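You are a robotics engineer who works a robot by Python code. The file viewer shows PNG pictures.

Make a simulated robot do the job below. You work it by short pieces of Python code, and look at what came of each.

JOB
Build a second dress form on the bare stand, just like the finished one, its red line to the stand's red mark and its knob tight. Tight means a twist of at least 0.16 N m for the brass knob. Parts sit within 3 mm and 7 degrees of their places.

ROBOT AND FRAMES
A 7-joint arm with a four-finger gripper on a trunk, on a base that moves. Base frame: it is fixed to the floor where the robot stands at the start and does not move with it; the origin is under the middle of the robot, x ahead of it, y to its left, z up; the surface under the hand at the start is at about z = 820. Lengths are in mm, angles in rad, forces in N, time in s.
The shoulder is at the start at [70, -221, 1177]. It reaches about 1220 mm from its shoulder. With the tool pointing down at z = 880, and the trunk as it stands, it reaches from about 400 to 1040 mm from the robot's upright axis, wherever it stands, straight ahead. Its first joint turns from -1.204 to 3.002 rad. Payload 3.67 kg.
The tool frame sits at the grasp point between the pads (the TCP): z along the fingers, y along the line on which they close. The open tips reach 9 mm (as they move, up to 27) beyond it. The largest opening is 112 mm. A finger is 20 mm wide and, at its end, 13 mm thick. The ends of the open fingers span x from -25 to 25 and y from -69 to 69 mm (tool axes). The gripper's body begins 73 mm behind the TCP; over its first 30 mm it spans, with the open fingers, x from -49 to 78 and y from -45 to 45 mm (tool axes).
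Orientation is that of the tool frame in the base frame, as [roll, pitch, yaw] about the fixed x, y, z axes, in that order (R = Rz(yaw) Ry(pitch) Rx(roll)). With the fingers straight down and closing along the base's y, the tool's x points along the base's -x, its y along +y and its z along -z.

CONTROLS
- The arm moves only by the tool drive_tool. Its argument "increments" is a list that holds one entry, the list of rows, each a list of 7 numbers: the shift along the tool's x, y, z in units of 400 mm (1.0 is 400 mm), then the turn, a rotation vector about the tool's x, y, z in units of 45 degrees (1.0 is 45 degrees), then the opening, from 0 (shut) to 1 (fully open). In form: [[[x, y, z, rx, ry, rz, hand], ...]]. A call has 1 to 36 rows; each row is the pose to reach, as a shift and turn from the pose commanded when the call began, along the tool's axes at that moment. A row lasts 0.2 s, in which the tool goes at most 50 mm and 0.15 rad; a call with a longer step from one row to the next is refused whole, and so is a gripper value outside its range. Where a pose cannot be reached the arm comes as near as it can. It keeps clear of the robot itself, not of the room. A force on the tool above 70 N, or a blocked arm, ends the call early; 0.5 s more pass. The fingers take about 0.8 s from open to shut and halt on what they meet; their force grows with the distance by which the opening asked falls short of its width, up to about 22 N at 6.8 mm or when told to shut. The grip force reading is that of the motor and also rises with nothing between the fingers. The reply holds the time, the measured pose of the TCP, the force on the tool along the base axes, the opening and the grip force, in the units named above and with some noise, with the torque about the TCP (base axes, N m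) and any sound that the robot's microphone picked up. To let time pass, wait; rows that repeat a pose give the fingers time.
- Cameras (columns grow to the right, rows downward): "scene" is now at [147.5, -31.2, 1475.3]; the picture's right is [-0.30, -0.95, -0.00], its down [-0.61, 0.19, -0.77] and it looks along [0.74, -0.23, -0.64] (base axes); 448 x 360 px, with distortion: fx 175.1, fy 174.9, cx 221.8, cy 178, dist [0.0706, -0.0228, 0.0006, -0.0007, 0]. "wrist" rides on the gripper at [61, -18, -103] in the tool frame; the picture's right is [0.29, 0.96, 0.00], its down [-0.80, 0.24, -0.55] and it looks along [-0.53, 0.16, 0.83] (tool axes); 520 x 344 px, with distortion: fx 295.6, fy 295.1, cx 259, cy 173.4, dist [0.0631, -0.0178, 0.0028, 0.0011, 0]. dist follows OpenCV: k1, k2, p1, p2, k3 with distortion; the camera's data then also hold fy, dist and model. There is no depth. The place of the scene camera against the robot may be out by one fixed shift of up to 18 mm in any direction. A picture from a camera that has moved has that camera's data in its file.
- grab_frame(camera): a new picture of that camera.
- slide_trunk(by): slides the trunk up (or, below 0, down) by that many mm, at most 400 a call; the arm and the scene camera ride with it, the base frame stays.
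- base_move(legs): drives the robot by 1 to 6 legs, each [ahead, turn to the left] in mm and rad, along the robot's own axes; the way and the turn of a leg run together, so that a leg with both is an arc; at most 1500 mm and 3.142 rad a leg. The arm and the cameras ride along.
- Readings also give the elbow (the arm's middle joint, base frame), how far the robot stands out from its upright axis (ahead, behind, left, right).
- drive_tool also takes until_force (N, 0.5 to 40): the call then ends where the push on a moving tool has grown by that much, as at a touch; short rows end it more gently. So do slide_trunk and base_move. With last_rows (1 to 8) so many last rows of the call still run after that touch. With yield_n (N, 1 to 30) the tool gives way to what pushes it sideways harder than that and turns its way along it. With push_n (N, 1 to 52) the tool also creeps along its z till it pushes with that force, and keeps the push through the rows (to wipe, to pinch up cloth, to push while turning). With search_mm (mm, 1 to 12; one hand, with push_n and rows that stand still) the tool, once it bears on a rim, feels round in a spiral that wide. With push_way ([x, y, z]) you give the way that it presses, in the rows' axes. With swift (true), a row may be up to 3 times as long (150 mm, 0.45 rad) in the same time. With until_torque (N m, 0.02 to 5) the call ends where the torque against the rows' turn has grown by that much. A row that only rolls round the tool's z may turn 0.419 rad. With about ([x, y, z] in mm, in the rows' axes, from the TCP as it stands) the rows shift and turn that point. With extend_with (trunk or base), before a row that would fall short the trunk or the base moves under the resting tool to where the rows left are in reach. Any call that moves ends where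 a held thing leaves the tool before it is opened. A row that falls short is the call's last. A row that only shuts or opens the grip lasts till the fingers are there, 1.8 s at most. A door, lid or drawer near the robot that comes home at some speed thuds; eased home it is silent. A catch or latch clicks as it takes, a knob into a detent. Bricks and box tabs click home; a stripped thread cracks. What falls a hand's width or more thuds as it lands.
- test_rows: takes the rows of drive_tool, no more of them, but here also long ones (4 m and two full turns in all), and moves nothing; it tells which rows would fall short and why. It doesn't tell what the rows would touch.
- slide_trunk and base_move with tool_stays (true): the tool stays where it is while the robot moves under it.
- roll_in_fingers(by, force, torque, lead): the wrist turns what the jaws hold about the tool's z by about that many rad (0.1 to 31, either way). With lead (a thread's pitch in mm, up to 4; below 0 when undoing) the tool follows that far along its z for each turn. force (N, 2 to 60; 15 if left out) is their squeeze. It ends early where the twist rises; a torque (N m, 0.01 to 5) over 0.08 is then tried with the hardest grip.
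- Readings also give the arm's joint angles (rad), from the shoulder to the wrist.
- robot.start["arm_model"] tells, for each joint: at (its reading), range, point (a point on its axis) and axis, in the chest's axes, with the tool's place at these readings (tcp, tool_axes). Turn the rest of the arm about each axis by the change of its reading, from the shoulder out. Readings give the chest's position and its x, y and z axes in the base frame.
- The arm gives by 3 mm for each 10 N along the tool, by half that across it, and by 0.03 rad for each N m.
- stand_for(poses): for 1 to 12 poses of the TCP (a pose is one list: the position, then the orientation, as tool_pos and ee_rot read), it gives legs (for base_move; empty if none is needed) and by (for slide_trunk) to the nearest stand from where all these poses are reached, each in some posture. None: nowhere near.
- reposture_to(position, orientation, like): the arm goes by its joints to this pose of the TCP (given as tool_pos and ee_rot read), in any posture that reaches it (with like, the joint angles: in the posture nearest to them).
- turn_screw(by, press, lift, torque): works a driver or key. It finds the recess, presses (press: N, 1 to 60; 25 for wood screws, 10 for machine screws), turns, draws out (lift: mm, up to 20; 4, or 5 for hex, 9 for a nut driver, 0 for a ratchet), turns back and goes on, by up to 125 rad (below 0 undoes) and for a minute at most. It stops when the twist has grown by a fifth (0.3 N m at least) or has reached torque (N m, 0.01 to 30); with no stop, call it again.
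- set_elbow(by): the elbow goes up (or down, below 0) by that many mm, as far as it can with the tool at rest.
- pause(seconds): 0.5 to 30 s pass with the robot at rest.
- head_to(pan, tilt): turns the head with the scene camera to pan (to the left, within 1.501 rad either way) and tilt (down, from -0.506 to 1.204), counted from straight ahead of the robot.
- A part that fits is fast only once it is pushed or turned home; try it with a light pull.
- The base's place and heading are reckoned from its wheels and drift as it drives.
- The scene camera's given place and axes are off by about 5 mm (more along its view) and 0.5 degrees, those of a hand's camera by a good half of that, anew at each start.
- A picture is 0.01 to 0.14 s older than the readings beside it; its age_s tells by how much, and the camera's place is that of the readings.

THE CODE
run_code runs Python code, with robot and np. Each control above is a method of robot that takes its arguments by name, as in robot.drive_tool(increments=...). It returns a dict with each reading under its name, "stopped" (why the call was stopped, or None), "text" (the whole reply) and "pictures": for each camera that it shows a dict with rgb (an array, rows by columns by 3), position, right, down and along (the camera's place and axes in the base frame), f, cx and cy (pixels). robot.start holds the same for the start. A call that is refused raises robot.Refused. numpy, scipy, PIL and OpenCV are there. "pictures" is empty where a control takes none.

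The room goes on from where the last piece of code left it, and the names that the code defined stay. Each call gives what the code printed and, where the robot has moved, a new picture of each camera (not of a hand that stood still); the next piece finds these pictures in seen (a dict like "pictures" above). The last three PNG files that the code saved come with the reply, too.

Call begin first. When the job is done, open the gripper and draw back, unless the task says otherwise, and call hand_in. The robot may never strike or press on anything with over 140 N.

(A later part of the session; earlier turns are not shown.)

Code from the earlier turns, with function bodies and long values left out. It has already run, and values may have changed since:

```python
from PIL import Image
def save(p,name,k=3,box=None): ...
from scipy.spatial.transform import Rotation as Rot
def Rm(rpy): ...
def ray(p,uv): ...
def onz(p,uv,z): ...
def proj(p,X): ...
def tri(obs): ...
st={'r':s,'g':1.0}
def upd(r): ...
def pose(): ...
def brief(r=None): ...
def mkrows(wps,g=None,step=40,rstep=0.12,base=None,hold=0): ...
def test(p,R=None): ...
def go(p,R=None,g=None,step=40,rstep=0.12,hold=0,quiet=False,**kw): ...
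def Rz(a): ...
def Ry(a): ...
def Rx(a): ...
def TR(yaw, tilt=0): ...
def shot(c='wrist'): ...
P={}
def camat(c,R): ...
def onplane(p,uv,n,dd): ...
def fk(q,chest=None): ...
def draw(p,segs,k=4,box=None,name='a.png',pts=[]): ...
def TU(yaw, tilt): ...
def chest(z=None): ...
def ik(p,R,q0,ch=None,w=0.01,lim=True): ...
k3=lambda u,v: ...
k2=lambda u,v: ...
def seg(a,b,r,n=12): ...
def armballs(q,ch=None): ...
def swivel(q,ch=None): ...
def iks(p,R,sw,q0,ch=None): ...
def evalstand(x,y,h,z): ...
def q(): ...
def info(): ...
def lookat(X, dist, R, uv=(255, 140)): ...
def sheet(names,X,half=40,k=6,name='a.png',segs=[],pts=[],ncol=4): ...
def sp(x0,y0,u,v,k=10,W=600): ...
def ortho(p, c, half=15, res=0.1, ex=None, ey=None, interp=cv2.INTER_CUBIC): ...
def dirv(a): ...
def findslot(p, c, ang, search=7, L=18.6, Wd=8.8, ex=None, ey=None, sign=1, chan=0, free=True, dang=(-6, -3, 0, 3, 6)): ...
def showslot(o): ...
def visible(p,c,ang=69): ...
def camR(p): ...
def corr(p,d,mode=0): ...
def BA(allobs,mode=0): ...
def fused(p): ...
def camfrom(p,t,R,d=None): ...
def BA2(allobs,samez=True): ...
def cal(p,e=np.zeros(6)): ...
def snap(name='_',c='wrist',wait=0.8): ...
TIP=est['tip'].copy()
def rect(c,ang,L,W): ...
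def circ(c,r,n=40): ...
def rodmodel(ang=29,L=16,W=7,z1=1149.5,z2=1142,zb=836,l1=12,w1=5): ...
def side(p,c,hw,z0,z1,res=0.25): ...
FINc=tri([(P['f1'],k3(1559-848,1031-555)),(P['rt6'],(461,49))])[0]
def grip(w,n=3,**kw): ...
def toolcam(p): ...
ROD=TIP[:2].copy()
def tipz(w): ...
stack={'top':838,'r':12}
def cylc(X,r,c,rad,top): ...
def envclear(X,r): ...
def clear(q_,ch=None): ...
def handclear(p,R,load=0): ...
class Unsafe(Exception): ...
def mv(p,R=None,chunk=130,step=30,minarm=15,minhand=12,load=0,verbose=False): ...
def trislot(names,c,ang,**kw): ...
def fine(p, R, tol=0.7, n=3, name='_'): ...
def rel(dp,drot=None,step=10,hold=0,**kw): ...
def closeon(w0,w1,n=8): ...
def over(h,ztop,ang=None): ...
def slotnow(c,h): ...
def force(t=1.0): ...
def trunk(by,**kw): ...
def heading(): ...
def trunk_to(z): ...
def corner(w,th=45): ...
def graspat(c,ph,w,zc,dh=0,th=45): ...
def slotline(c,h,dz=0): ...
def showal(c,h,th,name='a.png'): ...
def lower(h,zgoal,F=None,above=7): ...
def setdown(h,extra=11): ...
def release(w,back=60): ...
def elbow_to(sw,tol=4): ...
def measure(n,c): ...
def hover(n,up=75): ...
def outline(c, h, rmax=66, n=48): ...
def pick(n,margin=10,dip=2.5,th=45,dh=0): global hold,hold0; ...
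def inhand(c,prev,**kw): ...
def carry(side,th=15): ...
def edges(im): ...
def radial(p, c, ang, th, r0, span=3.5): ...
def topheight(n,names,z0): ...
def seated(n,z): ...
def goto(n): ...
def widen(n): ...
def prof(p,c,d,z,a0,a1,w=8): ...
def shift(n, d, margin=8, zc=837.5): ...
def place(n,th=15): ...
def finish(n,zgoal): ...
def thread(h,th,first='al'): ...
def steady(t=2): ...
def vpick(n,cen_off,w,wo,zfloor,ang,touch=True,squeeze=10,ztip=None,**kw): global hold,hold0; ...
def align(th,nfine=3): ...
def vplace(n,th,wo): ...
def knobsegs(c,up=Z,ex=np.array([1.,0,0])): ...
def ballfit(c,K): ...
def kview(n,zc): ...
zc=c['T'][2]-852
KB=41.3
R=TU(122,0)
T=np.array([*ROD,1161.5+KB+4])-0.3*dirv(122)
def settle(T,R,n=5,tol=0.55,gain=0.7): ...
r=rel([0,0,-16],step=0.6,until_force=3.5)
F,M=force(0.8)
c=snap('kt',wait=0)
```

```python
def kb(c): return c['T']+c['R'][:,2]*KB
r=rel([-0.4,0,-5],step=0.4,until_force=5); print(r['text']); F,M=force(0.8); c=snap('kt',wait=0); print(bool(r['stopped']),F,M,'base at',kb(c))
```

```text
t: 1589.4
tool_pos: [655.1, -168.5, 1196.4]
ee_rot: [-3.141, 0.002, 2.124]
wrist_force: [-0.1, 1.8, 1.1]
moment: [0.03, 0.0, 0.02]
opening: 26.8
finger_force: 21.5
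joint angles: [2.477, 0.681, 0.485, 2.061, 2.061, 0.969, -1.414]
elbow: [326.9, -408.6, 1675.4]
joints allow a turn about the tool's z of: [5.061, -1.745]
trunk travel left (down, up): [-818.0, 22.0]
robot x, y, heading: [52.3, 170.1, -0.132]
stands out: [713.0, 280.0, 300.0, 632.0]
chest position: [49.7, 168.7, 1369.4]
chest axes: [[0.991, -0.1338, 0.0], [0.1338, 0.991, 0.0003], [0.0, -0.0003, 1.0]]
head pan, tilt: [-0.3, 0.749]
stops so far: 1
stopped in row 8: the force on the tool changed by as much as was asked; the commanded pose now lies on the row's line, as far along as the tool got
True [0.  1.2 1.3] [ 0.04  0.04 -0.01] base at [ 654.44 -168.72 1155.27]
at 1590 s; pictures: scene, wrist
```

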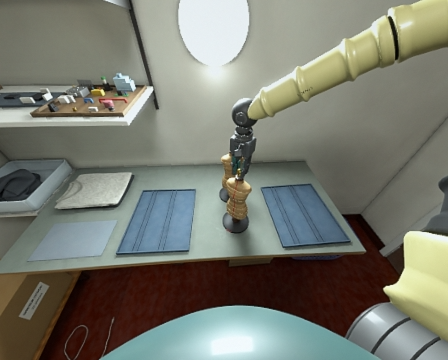

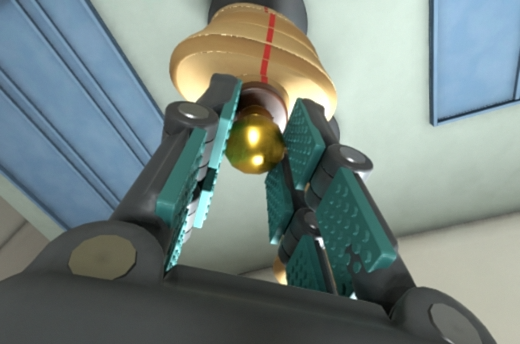

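```python
r=upd(robot.roll_in_fingers(by=6.28,force=15,torque=0.07,lead=1.0)); print(r['text']); st['g']=r['opening']/112
c=snap('kr1'); print(c['T'],kb(c))
def kdraw(n,zb): 
    c=P[n]; K_=np.array([*ROD,zb+26.5]); uv=np.round(proj(c,K_)).astype(int)
    return draw(c,knobsegs(K_)+[circ([*ROD,1150],17.5)],6,(uv[0]-45,uv[1]-65,uv[0]+45,uv[1]+40),None)
Image.fromarray(np.hstack([kdraw('kt',1155.3),kdraw('kr1',1155.3),kdraw('kr1',1153.3)])).save('a.png')
```

```text
t: 1606.9
tool_pos: [654.1, -168.6, 1194.5]
ee_rot: [-3.134, 0.001, -1.009]
wrist_force: [0.1, 0.7, -0.5]
mean force: [-0.38, -0.14, 0.14]
moment: [-0.03, 0.02, 0.01]
opening: 40.9
finger_force: 0.1
joint angles: [2.557, 0.527, 0.323, 2.063, 2.239, 0.81, 1.59]
elbow: [331.8, -347.0, 1731.0]
trunk travel left (down, up): [-818.0, 22.0]
robot x, y, heading: [52.3, 170.1, -0.132]
stands out: [723.0, 280.0, 300.0, 565.0]
chest position: [49.9, 168.4, 1369.6]
chest axes: [[0.991, -0.1338, -0.0002], [0.1338, 0.991, 0.0005], [0.0001, -0.0005, 1.0]]
head pan, tilt: [-0.3, 0.749]
stops so far: 1
fingers rolled: 6.283
strokes: 3
[ 654.46 -168.75 1194.96] [ 654.67 -168.48 1153.66]
at 1608 s; pictures: scene, wrist, a.png
```

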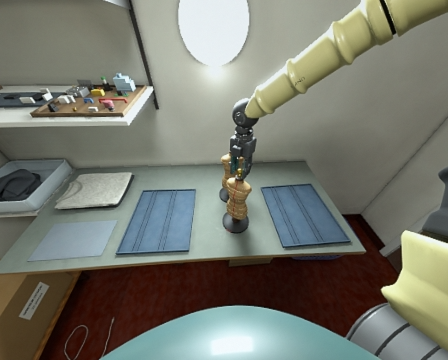

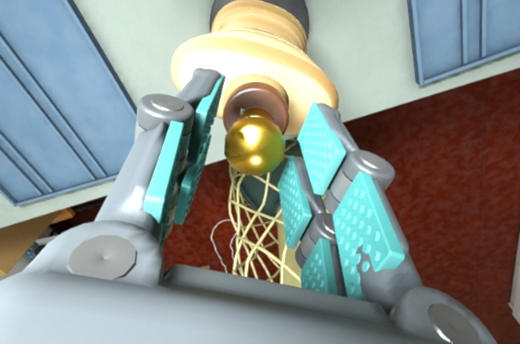

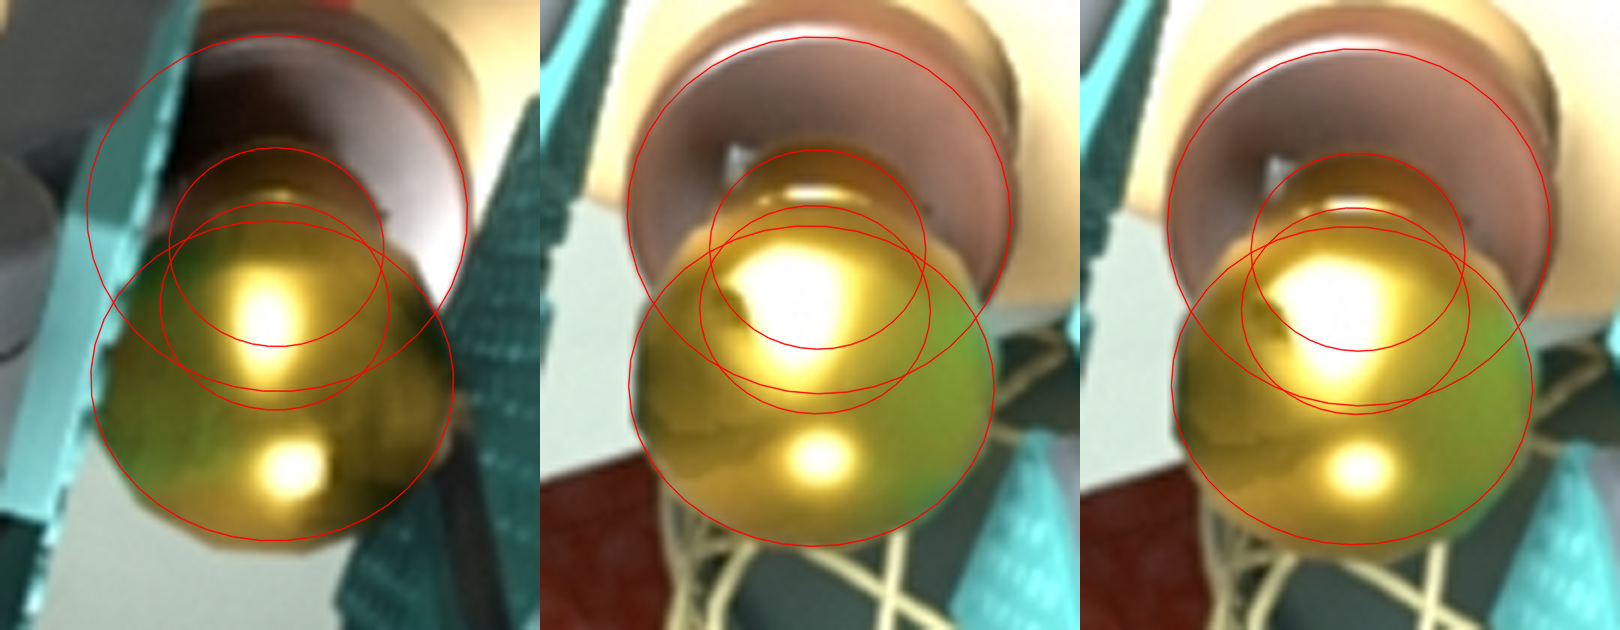

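```python
r=upd(robot.roll_in_fingers(by=28,force=15,torque=0.21,lead=1.3)); print(r['text']); st['g']=r['opening']/112
c=snap('kr2'); print(c['T'],kb(c))
Image.fromarray(np.hstack([kdraw('kr2',1152),kdraw('kr2',1150)])).save('a.png')
```

```text
t: 1677.0
tool_pos: [654.9, -168.5, 1193.8]
ee_rot: [-3.122, 0.0, 0.09]
wrist_force: [-0.1, -0.4, 0.0]
mean force: [0.6, 0.24, -0.45]
moment: [0.0, -0.01, 0.02]
opening: 40.3
finger_force: 0.0
joint angles: [2.391, 0.784, 0.614, 2.059, 1.979, 1.066, 0.668]
elbow: [322.3, -444.1, 1630.5]
trunk travel left (down, up): [-818.0, 22.0]
robot x, y, heading: [52.3, 170.1, -0.132]
stands out: [727.0, 280.0, 300.0, 672.0]
chest position: [49.8, 168.3, 1369.6]
chest axes: [[0.991, -0.1338, -0.0002], [0.1338, 0.991, 0.0005], [0.0001, -0.0005, 1.0]]
head pan, tilt: [-0.3, 0.749]
stops so far: 1
fingers rolled: 18.675
strokes: 9
stopped: the twist at the wrist rose to the torque asked for
[ 654.77 -168.73 1193.41] [ 654.72 -167.93 1152.11]
at 1678 s; pictures: scene, wrist, a.png
```

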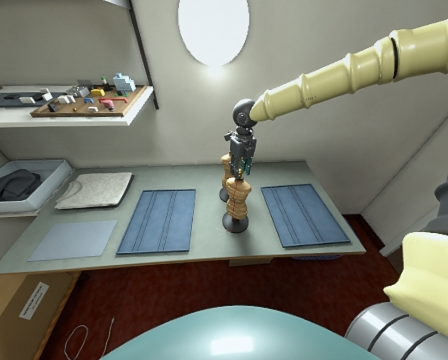

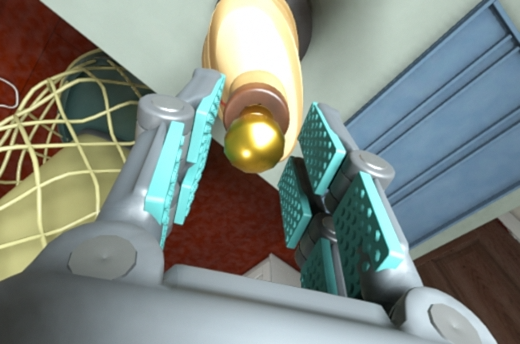

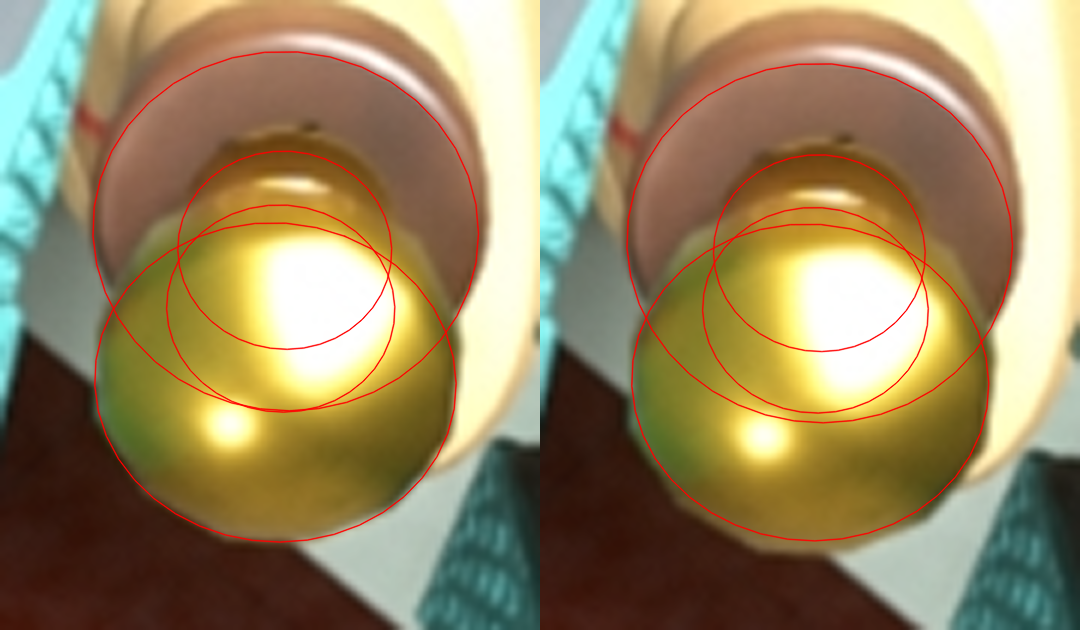

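```python
yaw=heading(); R=TU(yaw,0); T=np.array([*ROD,1191.5])
c=settle(T,R,n=4)
def mz(n=6):
    A=[]
    for i in range(n):
        r=upd(robot.pause(seconds=0.5)); A.append([*r['wrist_force'],*r['moment']])
    return np.mean(A,0)
b0=mz(); print('open',b0)
closeon(40,30,n=4); closeon(30,0,n=10); b1=mz(); print('shut',b1,st['r']['opening'],st['r']['finger_force']); snap('tq0',wait=0)
tot=0
for i in range(14):
    d=0.025; r=upd(robot.drive_tool(increments=[[[0,0,0,0,0,d/(np.pi/4)*k/2,0] for k in (1,2)]])); tot+=d
    m=mz(5); print(round(tot,3),'yaw',round(heading(),1),np.round(m[:3],1),np.round(m[3:],3).tolist(),st['r']['opening'],[l for l in r['text'].split('\n') if 'sound' in l or 'hear' in l])
    if abs(m[5])>0.2: break
snap('tq1',wait=0)
save(np.hstack([P[n]['rgb'][70:190,200:310] for n in ('tq0','tq1')]),'a.png',6)
```

```text
err [-0.51  0.3  -1.86] at base [-0.45 -0.5 ] [-19.4  -1.3  -1.1]
err [-0.94 -0.8  -1.04] at base [-0.92 -0.93] [-3.1 -0.6 -0.9]
err [ 0.16 -1.13  1.43] at base [ 0.21 -1.26] [-3.1 -1.2 -1.2]
err [ 0.89  0.99 -0.01] at base [0.93 0.87] [-3.  -1.1 -1.4]
open [0.15 0.15 0.03 0.   0.   0.01]
shut [ 0.55  4.43  0.33  0.04 -0.02  0.01] 27.6 20.1
0.025 yaw 4.0 [1.1 4.4 0.1] [0.14, -0.02, 0.11] 27.1 []
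0.05 yaw 2.8 [1.3 3.7 0.4] [0.04, -0.006, 0.12] 27.1 []
0.075 yaw 1.4 [1.  4.4 0.4] [0.036, -0.03, 0.114] 27.1 []
0.1 yaw 0.1 [1.4 4.1 0.2] [0.026, -0.024, 0.182] 27.0 []
0.125 yaw -1.5 [4.  3.2 0.4] [0.082, -0.056, 0.178] 26.5 []
0.15 yaw -2.6 [3.5 2.8 0.7] [0.028, -0.064, 0.236] 26.5 []
at 1712 s; pictures: scene, wrist, a.png
```

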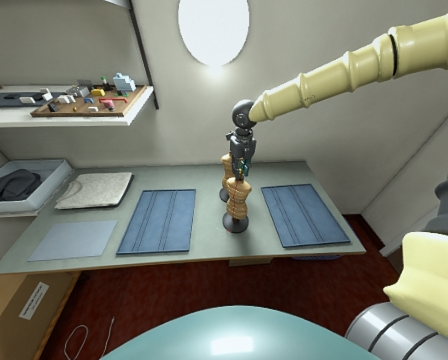

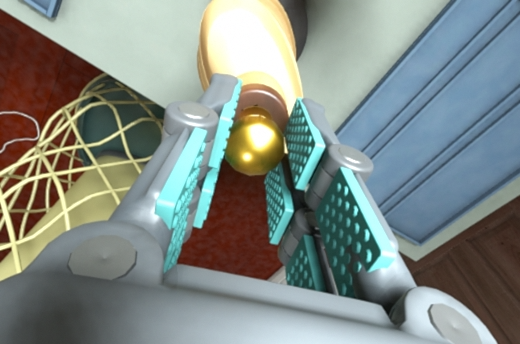

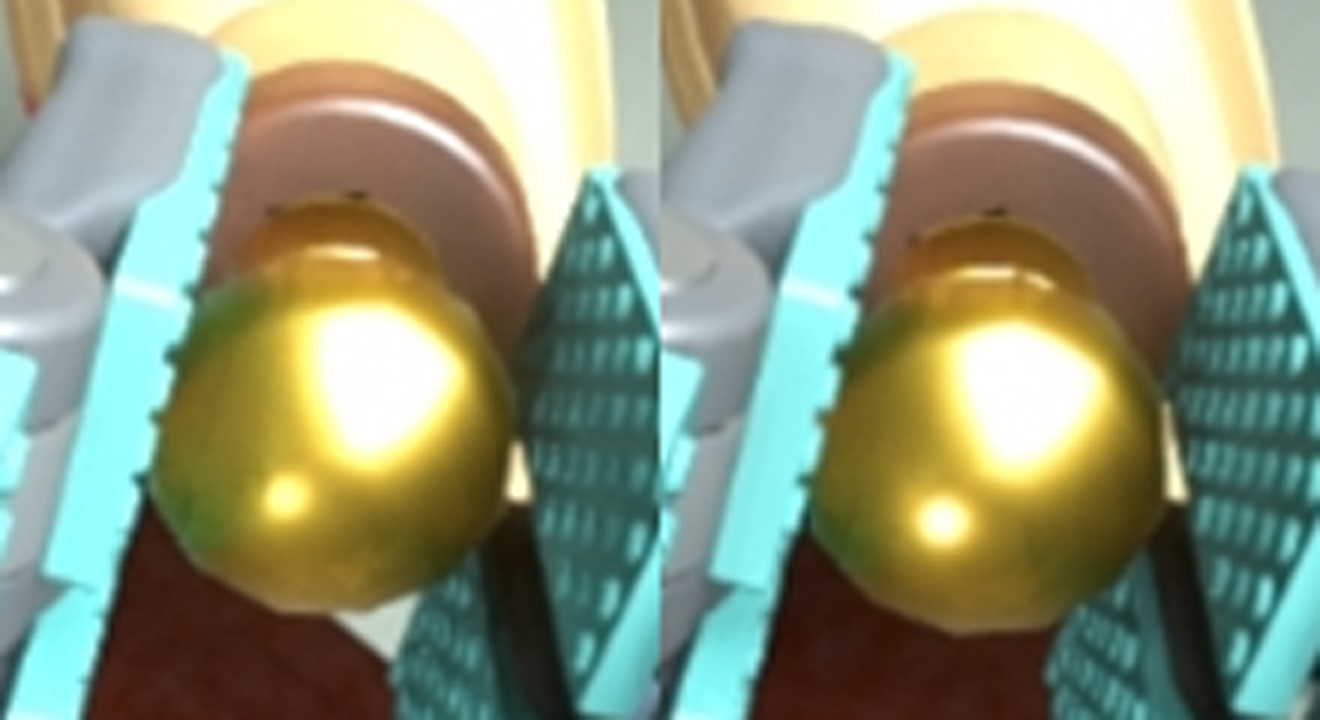

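```python
r=closeon(26.5,60,n=10); print(r['text'].split('\n')[3:8]); rel([0,0,75],step=10,until_force=6); grip(112)
stack.update(top=1190); snap('fin0')
mv([610,-20,1270],TU(60,0)); mv([560,90,1230],TU(123,0),verbose=True)
R=TR(-70,50); t=lookat([*ROD,1100],270,R,(255,135)); print(t,test(t,R))
```

```text
['wrist_force: [0.1, -0.3, 0.2]', 'mean force: [-0.07, 0.18, 0.11]', 'moment: [0.0, 0.0, 0.0]', 'opening: 60.1', 'finger_force: 0.1']
at [ 608.6  -20.5 1269.8] q [2.37 0.66 0.9  2.16 2.05 1.18 0.01] sw 57 worst [169. 237. 267. 444.] chest 1369.3
[ 584.4   34.4 1247.8] [ 2.29  0.6   1.    2.21  1.99  1.16 -0.38] 58 [201. 317. 262. 444.] [202. 317. 260. 444.]
[ 559.4   89.5 1231.6] [ 2.21  0.52  1.1   2.24  1.95  1.16 -0.77] 60 [231. 359. 264. 444.] [229. 357. 264. 444.]
at [ 559.4   89.5 1231.6] q [ 2.21  0.52  1.1   2.24  1.95  1.16 -0.77] sw 60 worst [201. 317. 262. 444.] chest 1369.3
[ 593.76  -39.62 1148.09] every row is in reach
at 1727 s; pictures: scene, wrist
```

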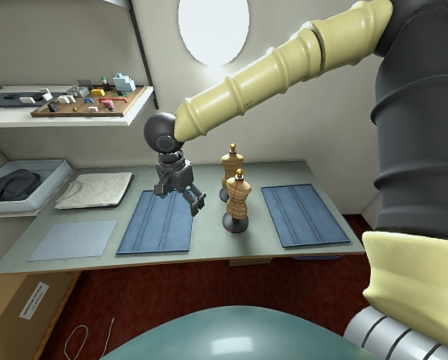

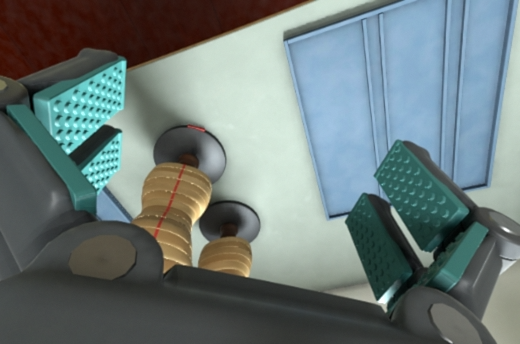

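```python
mv(t,R,verbose=True); snap('v1')
t2=lookat([*ROD,915],285,R,(255,135)); print(t2); mv(t2,R,verbose=True); snap('v2')
Image.fromarray(np.hstack([side(P['v1'],ROD,75,810,1200,0.33),side(P['v2'],ROD,75,810,1200,0.33),side(P['f2'],FINc,75,810,1200,0.33)])).save('a.png')
```

```text
[ 577.1   25.1 1189.5] [ 2.28  0.36  0.91  2.29  1.69  1.29 -0.49] 48 [192. 333. 279. 417.] [192. 333. 279. 417.]
[ 592.8  -39.5 1149. ] [ 2.25  0.14  0.7   2.27  1.52  1.47 -0.21] 35 [145. 300. 282. 339.] [143. 299. 282. 338.]
at [ 592.8  -39.5 1149. ] q [ 2.25  0.14  0.7   2.27  1.52  1.47 -0.21] sw 35 worst [145. 300. 279. 339.] chest 1371.5
[587.21 -26.66 966.84]
[ 591.   -33.7 1057.8] [ 2.09  0.07  0.64  2.22  1.43  1.45 -0.08] 35 [145. 302. 292. 248.] [145. 303. 293. 247.]
[586.9 -26.8 967.2] [1.93 0.01 0.58 2.14 1.34 1.43 0.01] 36 [129. 278. 293. 158.] [128. 277. 292. 157.]
at [586.9 -26.8 967.2] q [1.93 0.01 0.58 2.14 1.34 1.43 0.01] sw 36 worst [129. 278. 292. 158.] chest 1368.4
at 1734 s; pictures: scene, wrist, a.png
```

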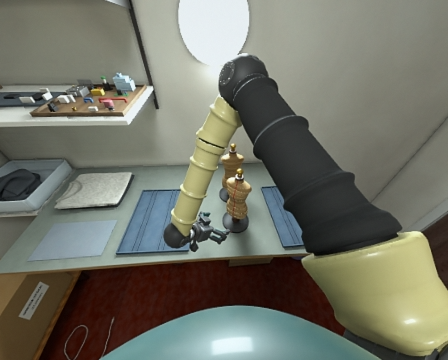

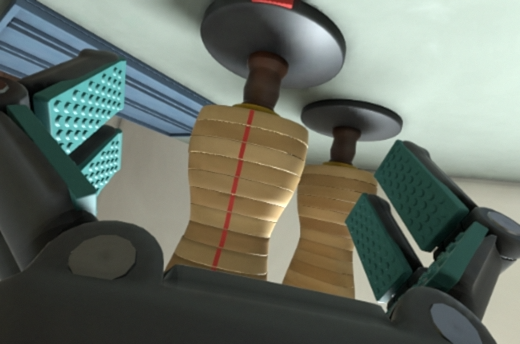

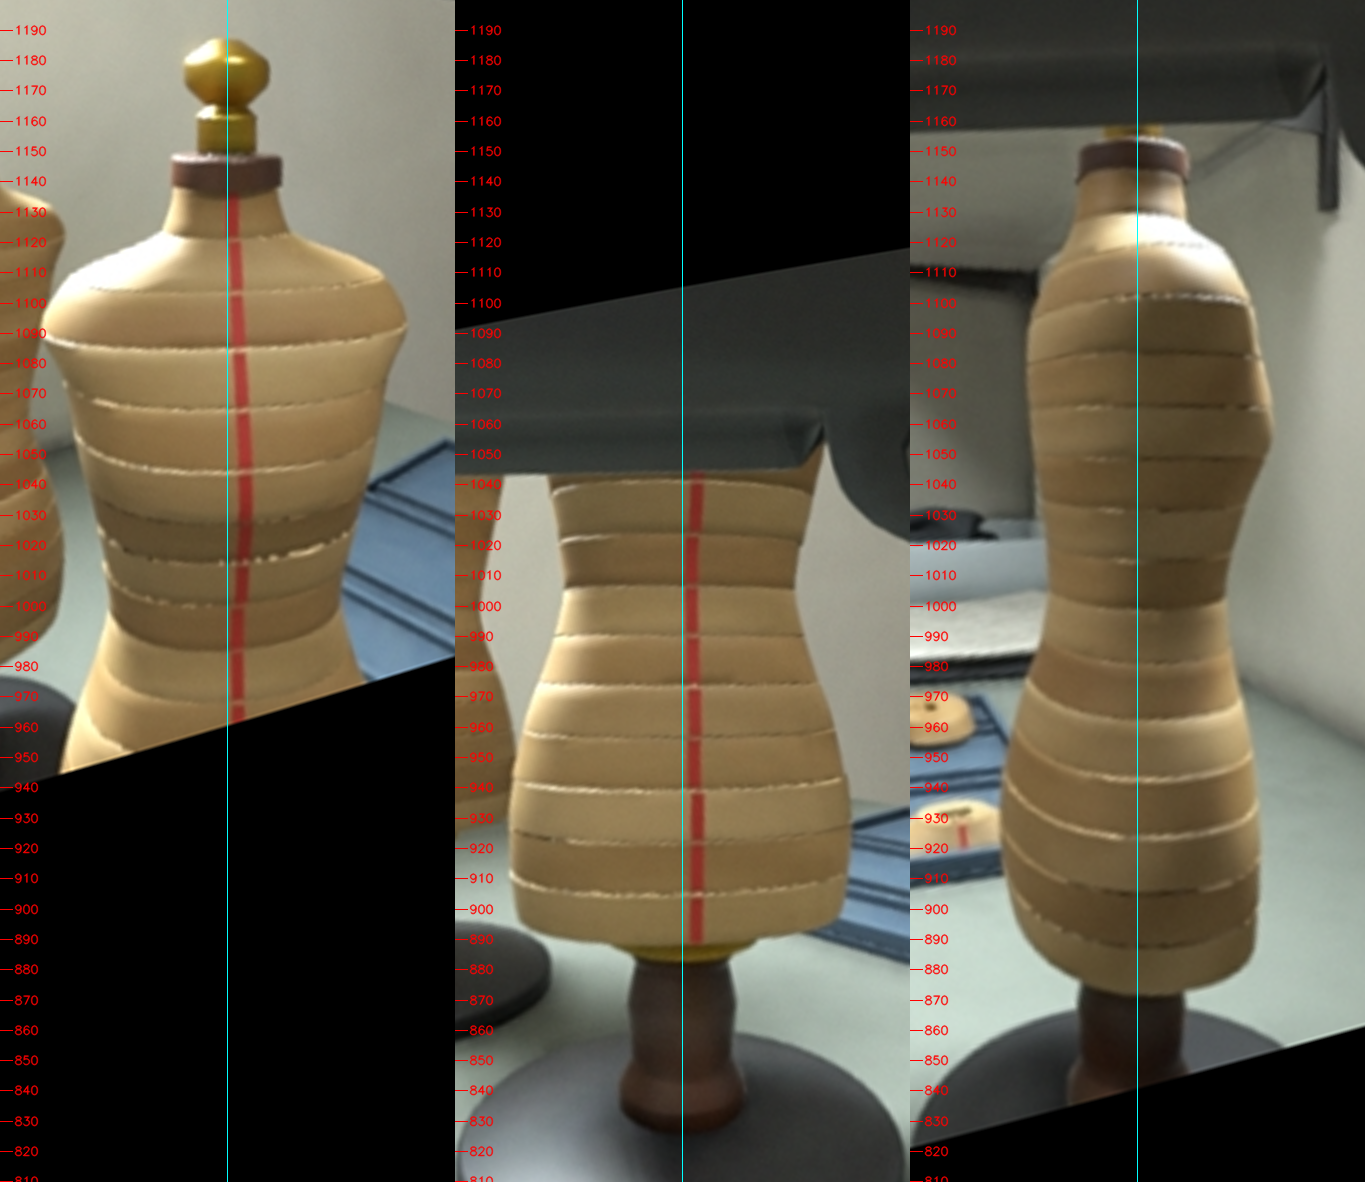

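```python
mv([560,20,1150],R); mv([500,0,1290],TU(123,0)); mv([470,-330,1300],TU(110,0))
upd(robot.head_to(pan=-0.1,tilt=0.6)); p=snap('end','scene'); brief(); save(p,'a.png',3.5)
```

```text
at [ 559.5   20.2 1148.8] q [ 2.23  0.06  0.81  2.29  1.62  1.52 -0.11] sw 37 worst [180. 336. 298. 250.] chest 1370.8
at [ 500.8    1.1 1289.4] q [ 2.34  0.76  1.1   2.38  2.03  1.28 -0.86] sw 65 worst [217. 367. 331. 444.] chest 1370.5
at [ 471.2 -327.9 1299.2] q [ 2.55  1.5   0.93  2.27  1.83  1.78 -1.28] sw 97 worst [218. 337. 414. 442.] chest 1367.2
t 1747.9 pos [471.1, -328.4, 1299.1] rot [3.136, -0.002, 1.917] F [0.5, 0.6, 0.5] M [0.02, 0.01, -0.04] open 111.7 0.0 stop None q [2.552, 1.499, 0.925, 2.267, 1.834, 1.778, -1.278]
at 1748 s; pictures: scene, wrist, a.png
```

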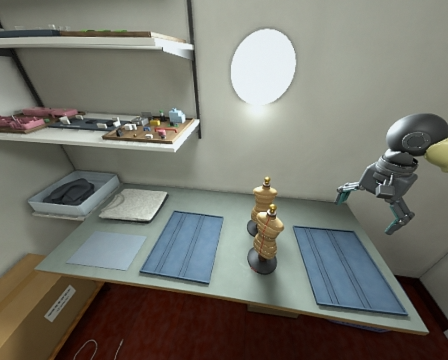

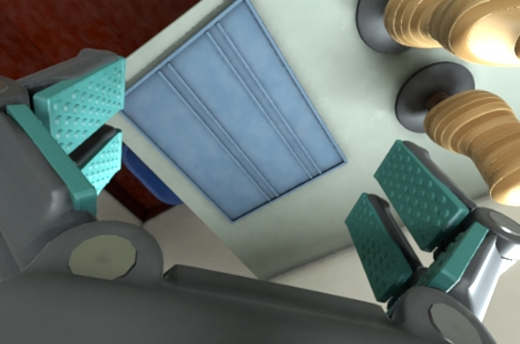

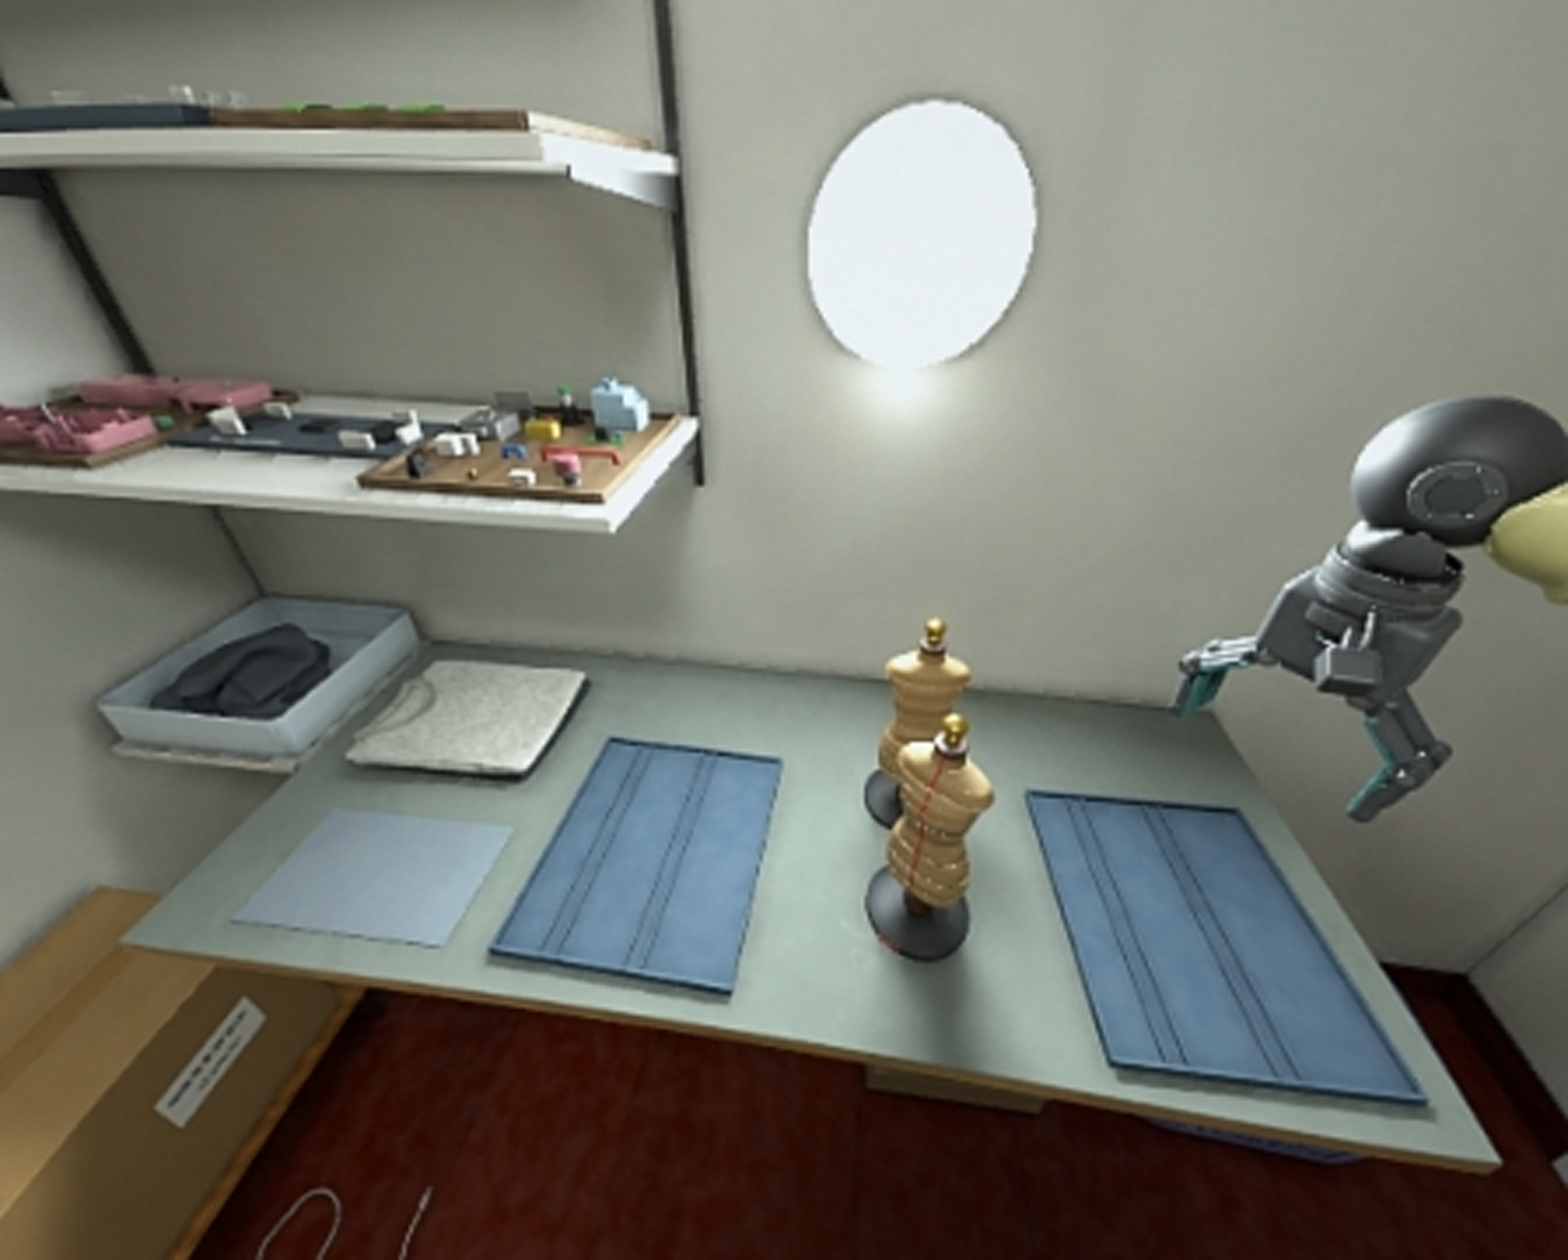

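Request:
hand_in()

```text
Handed in.
```

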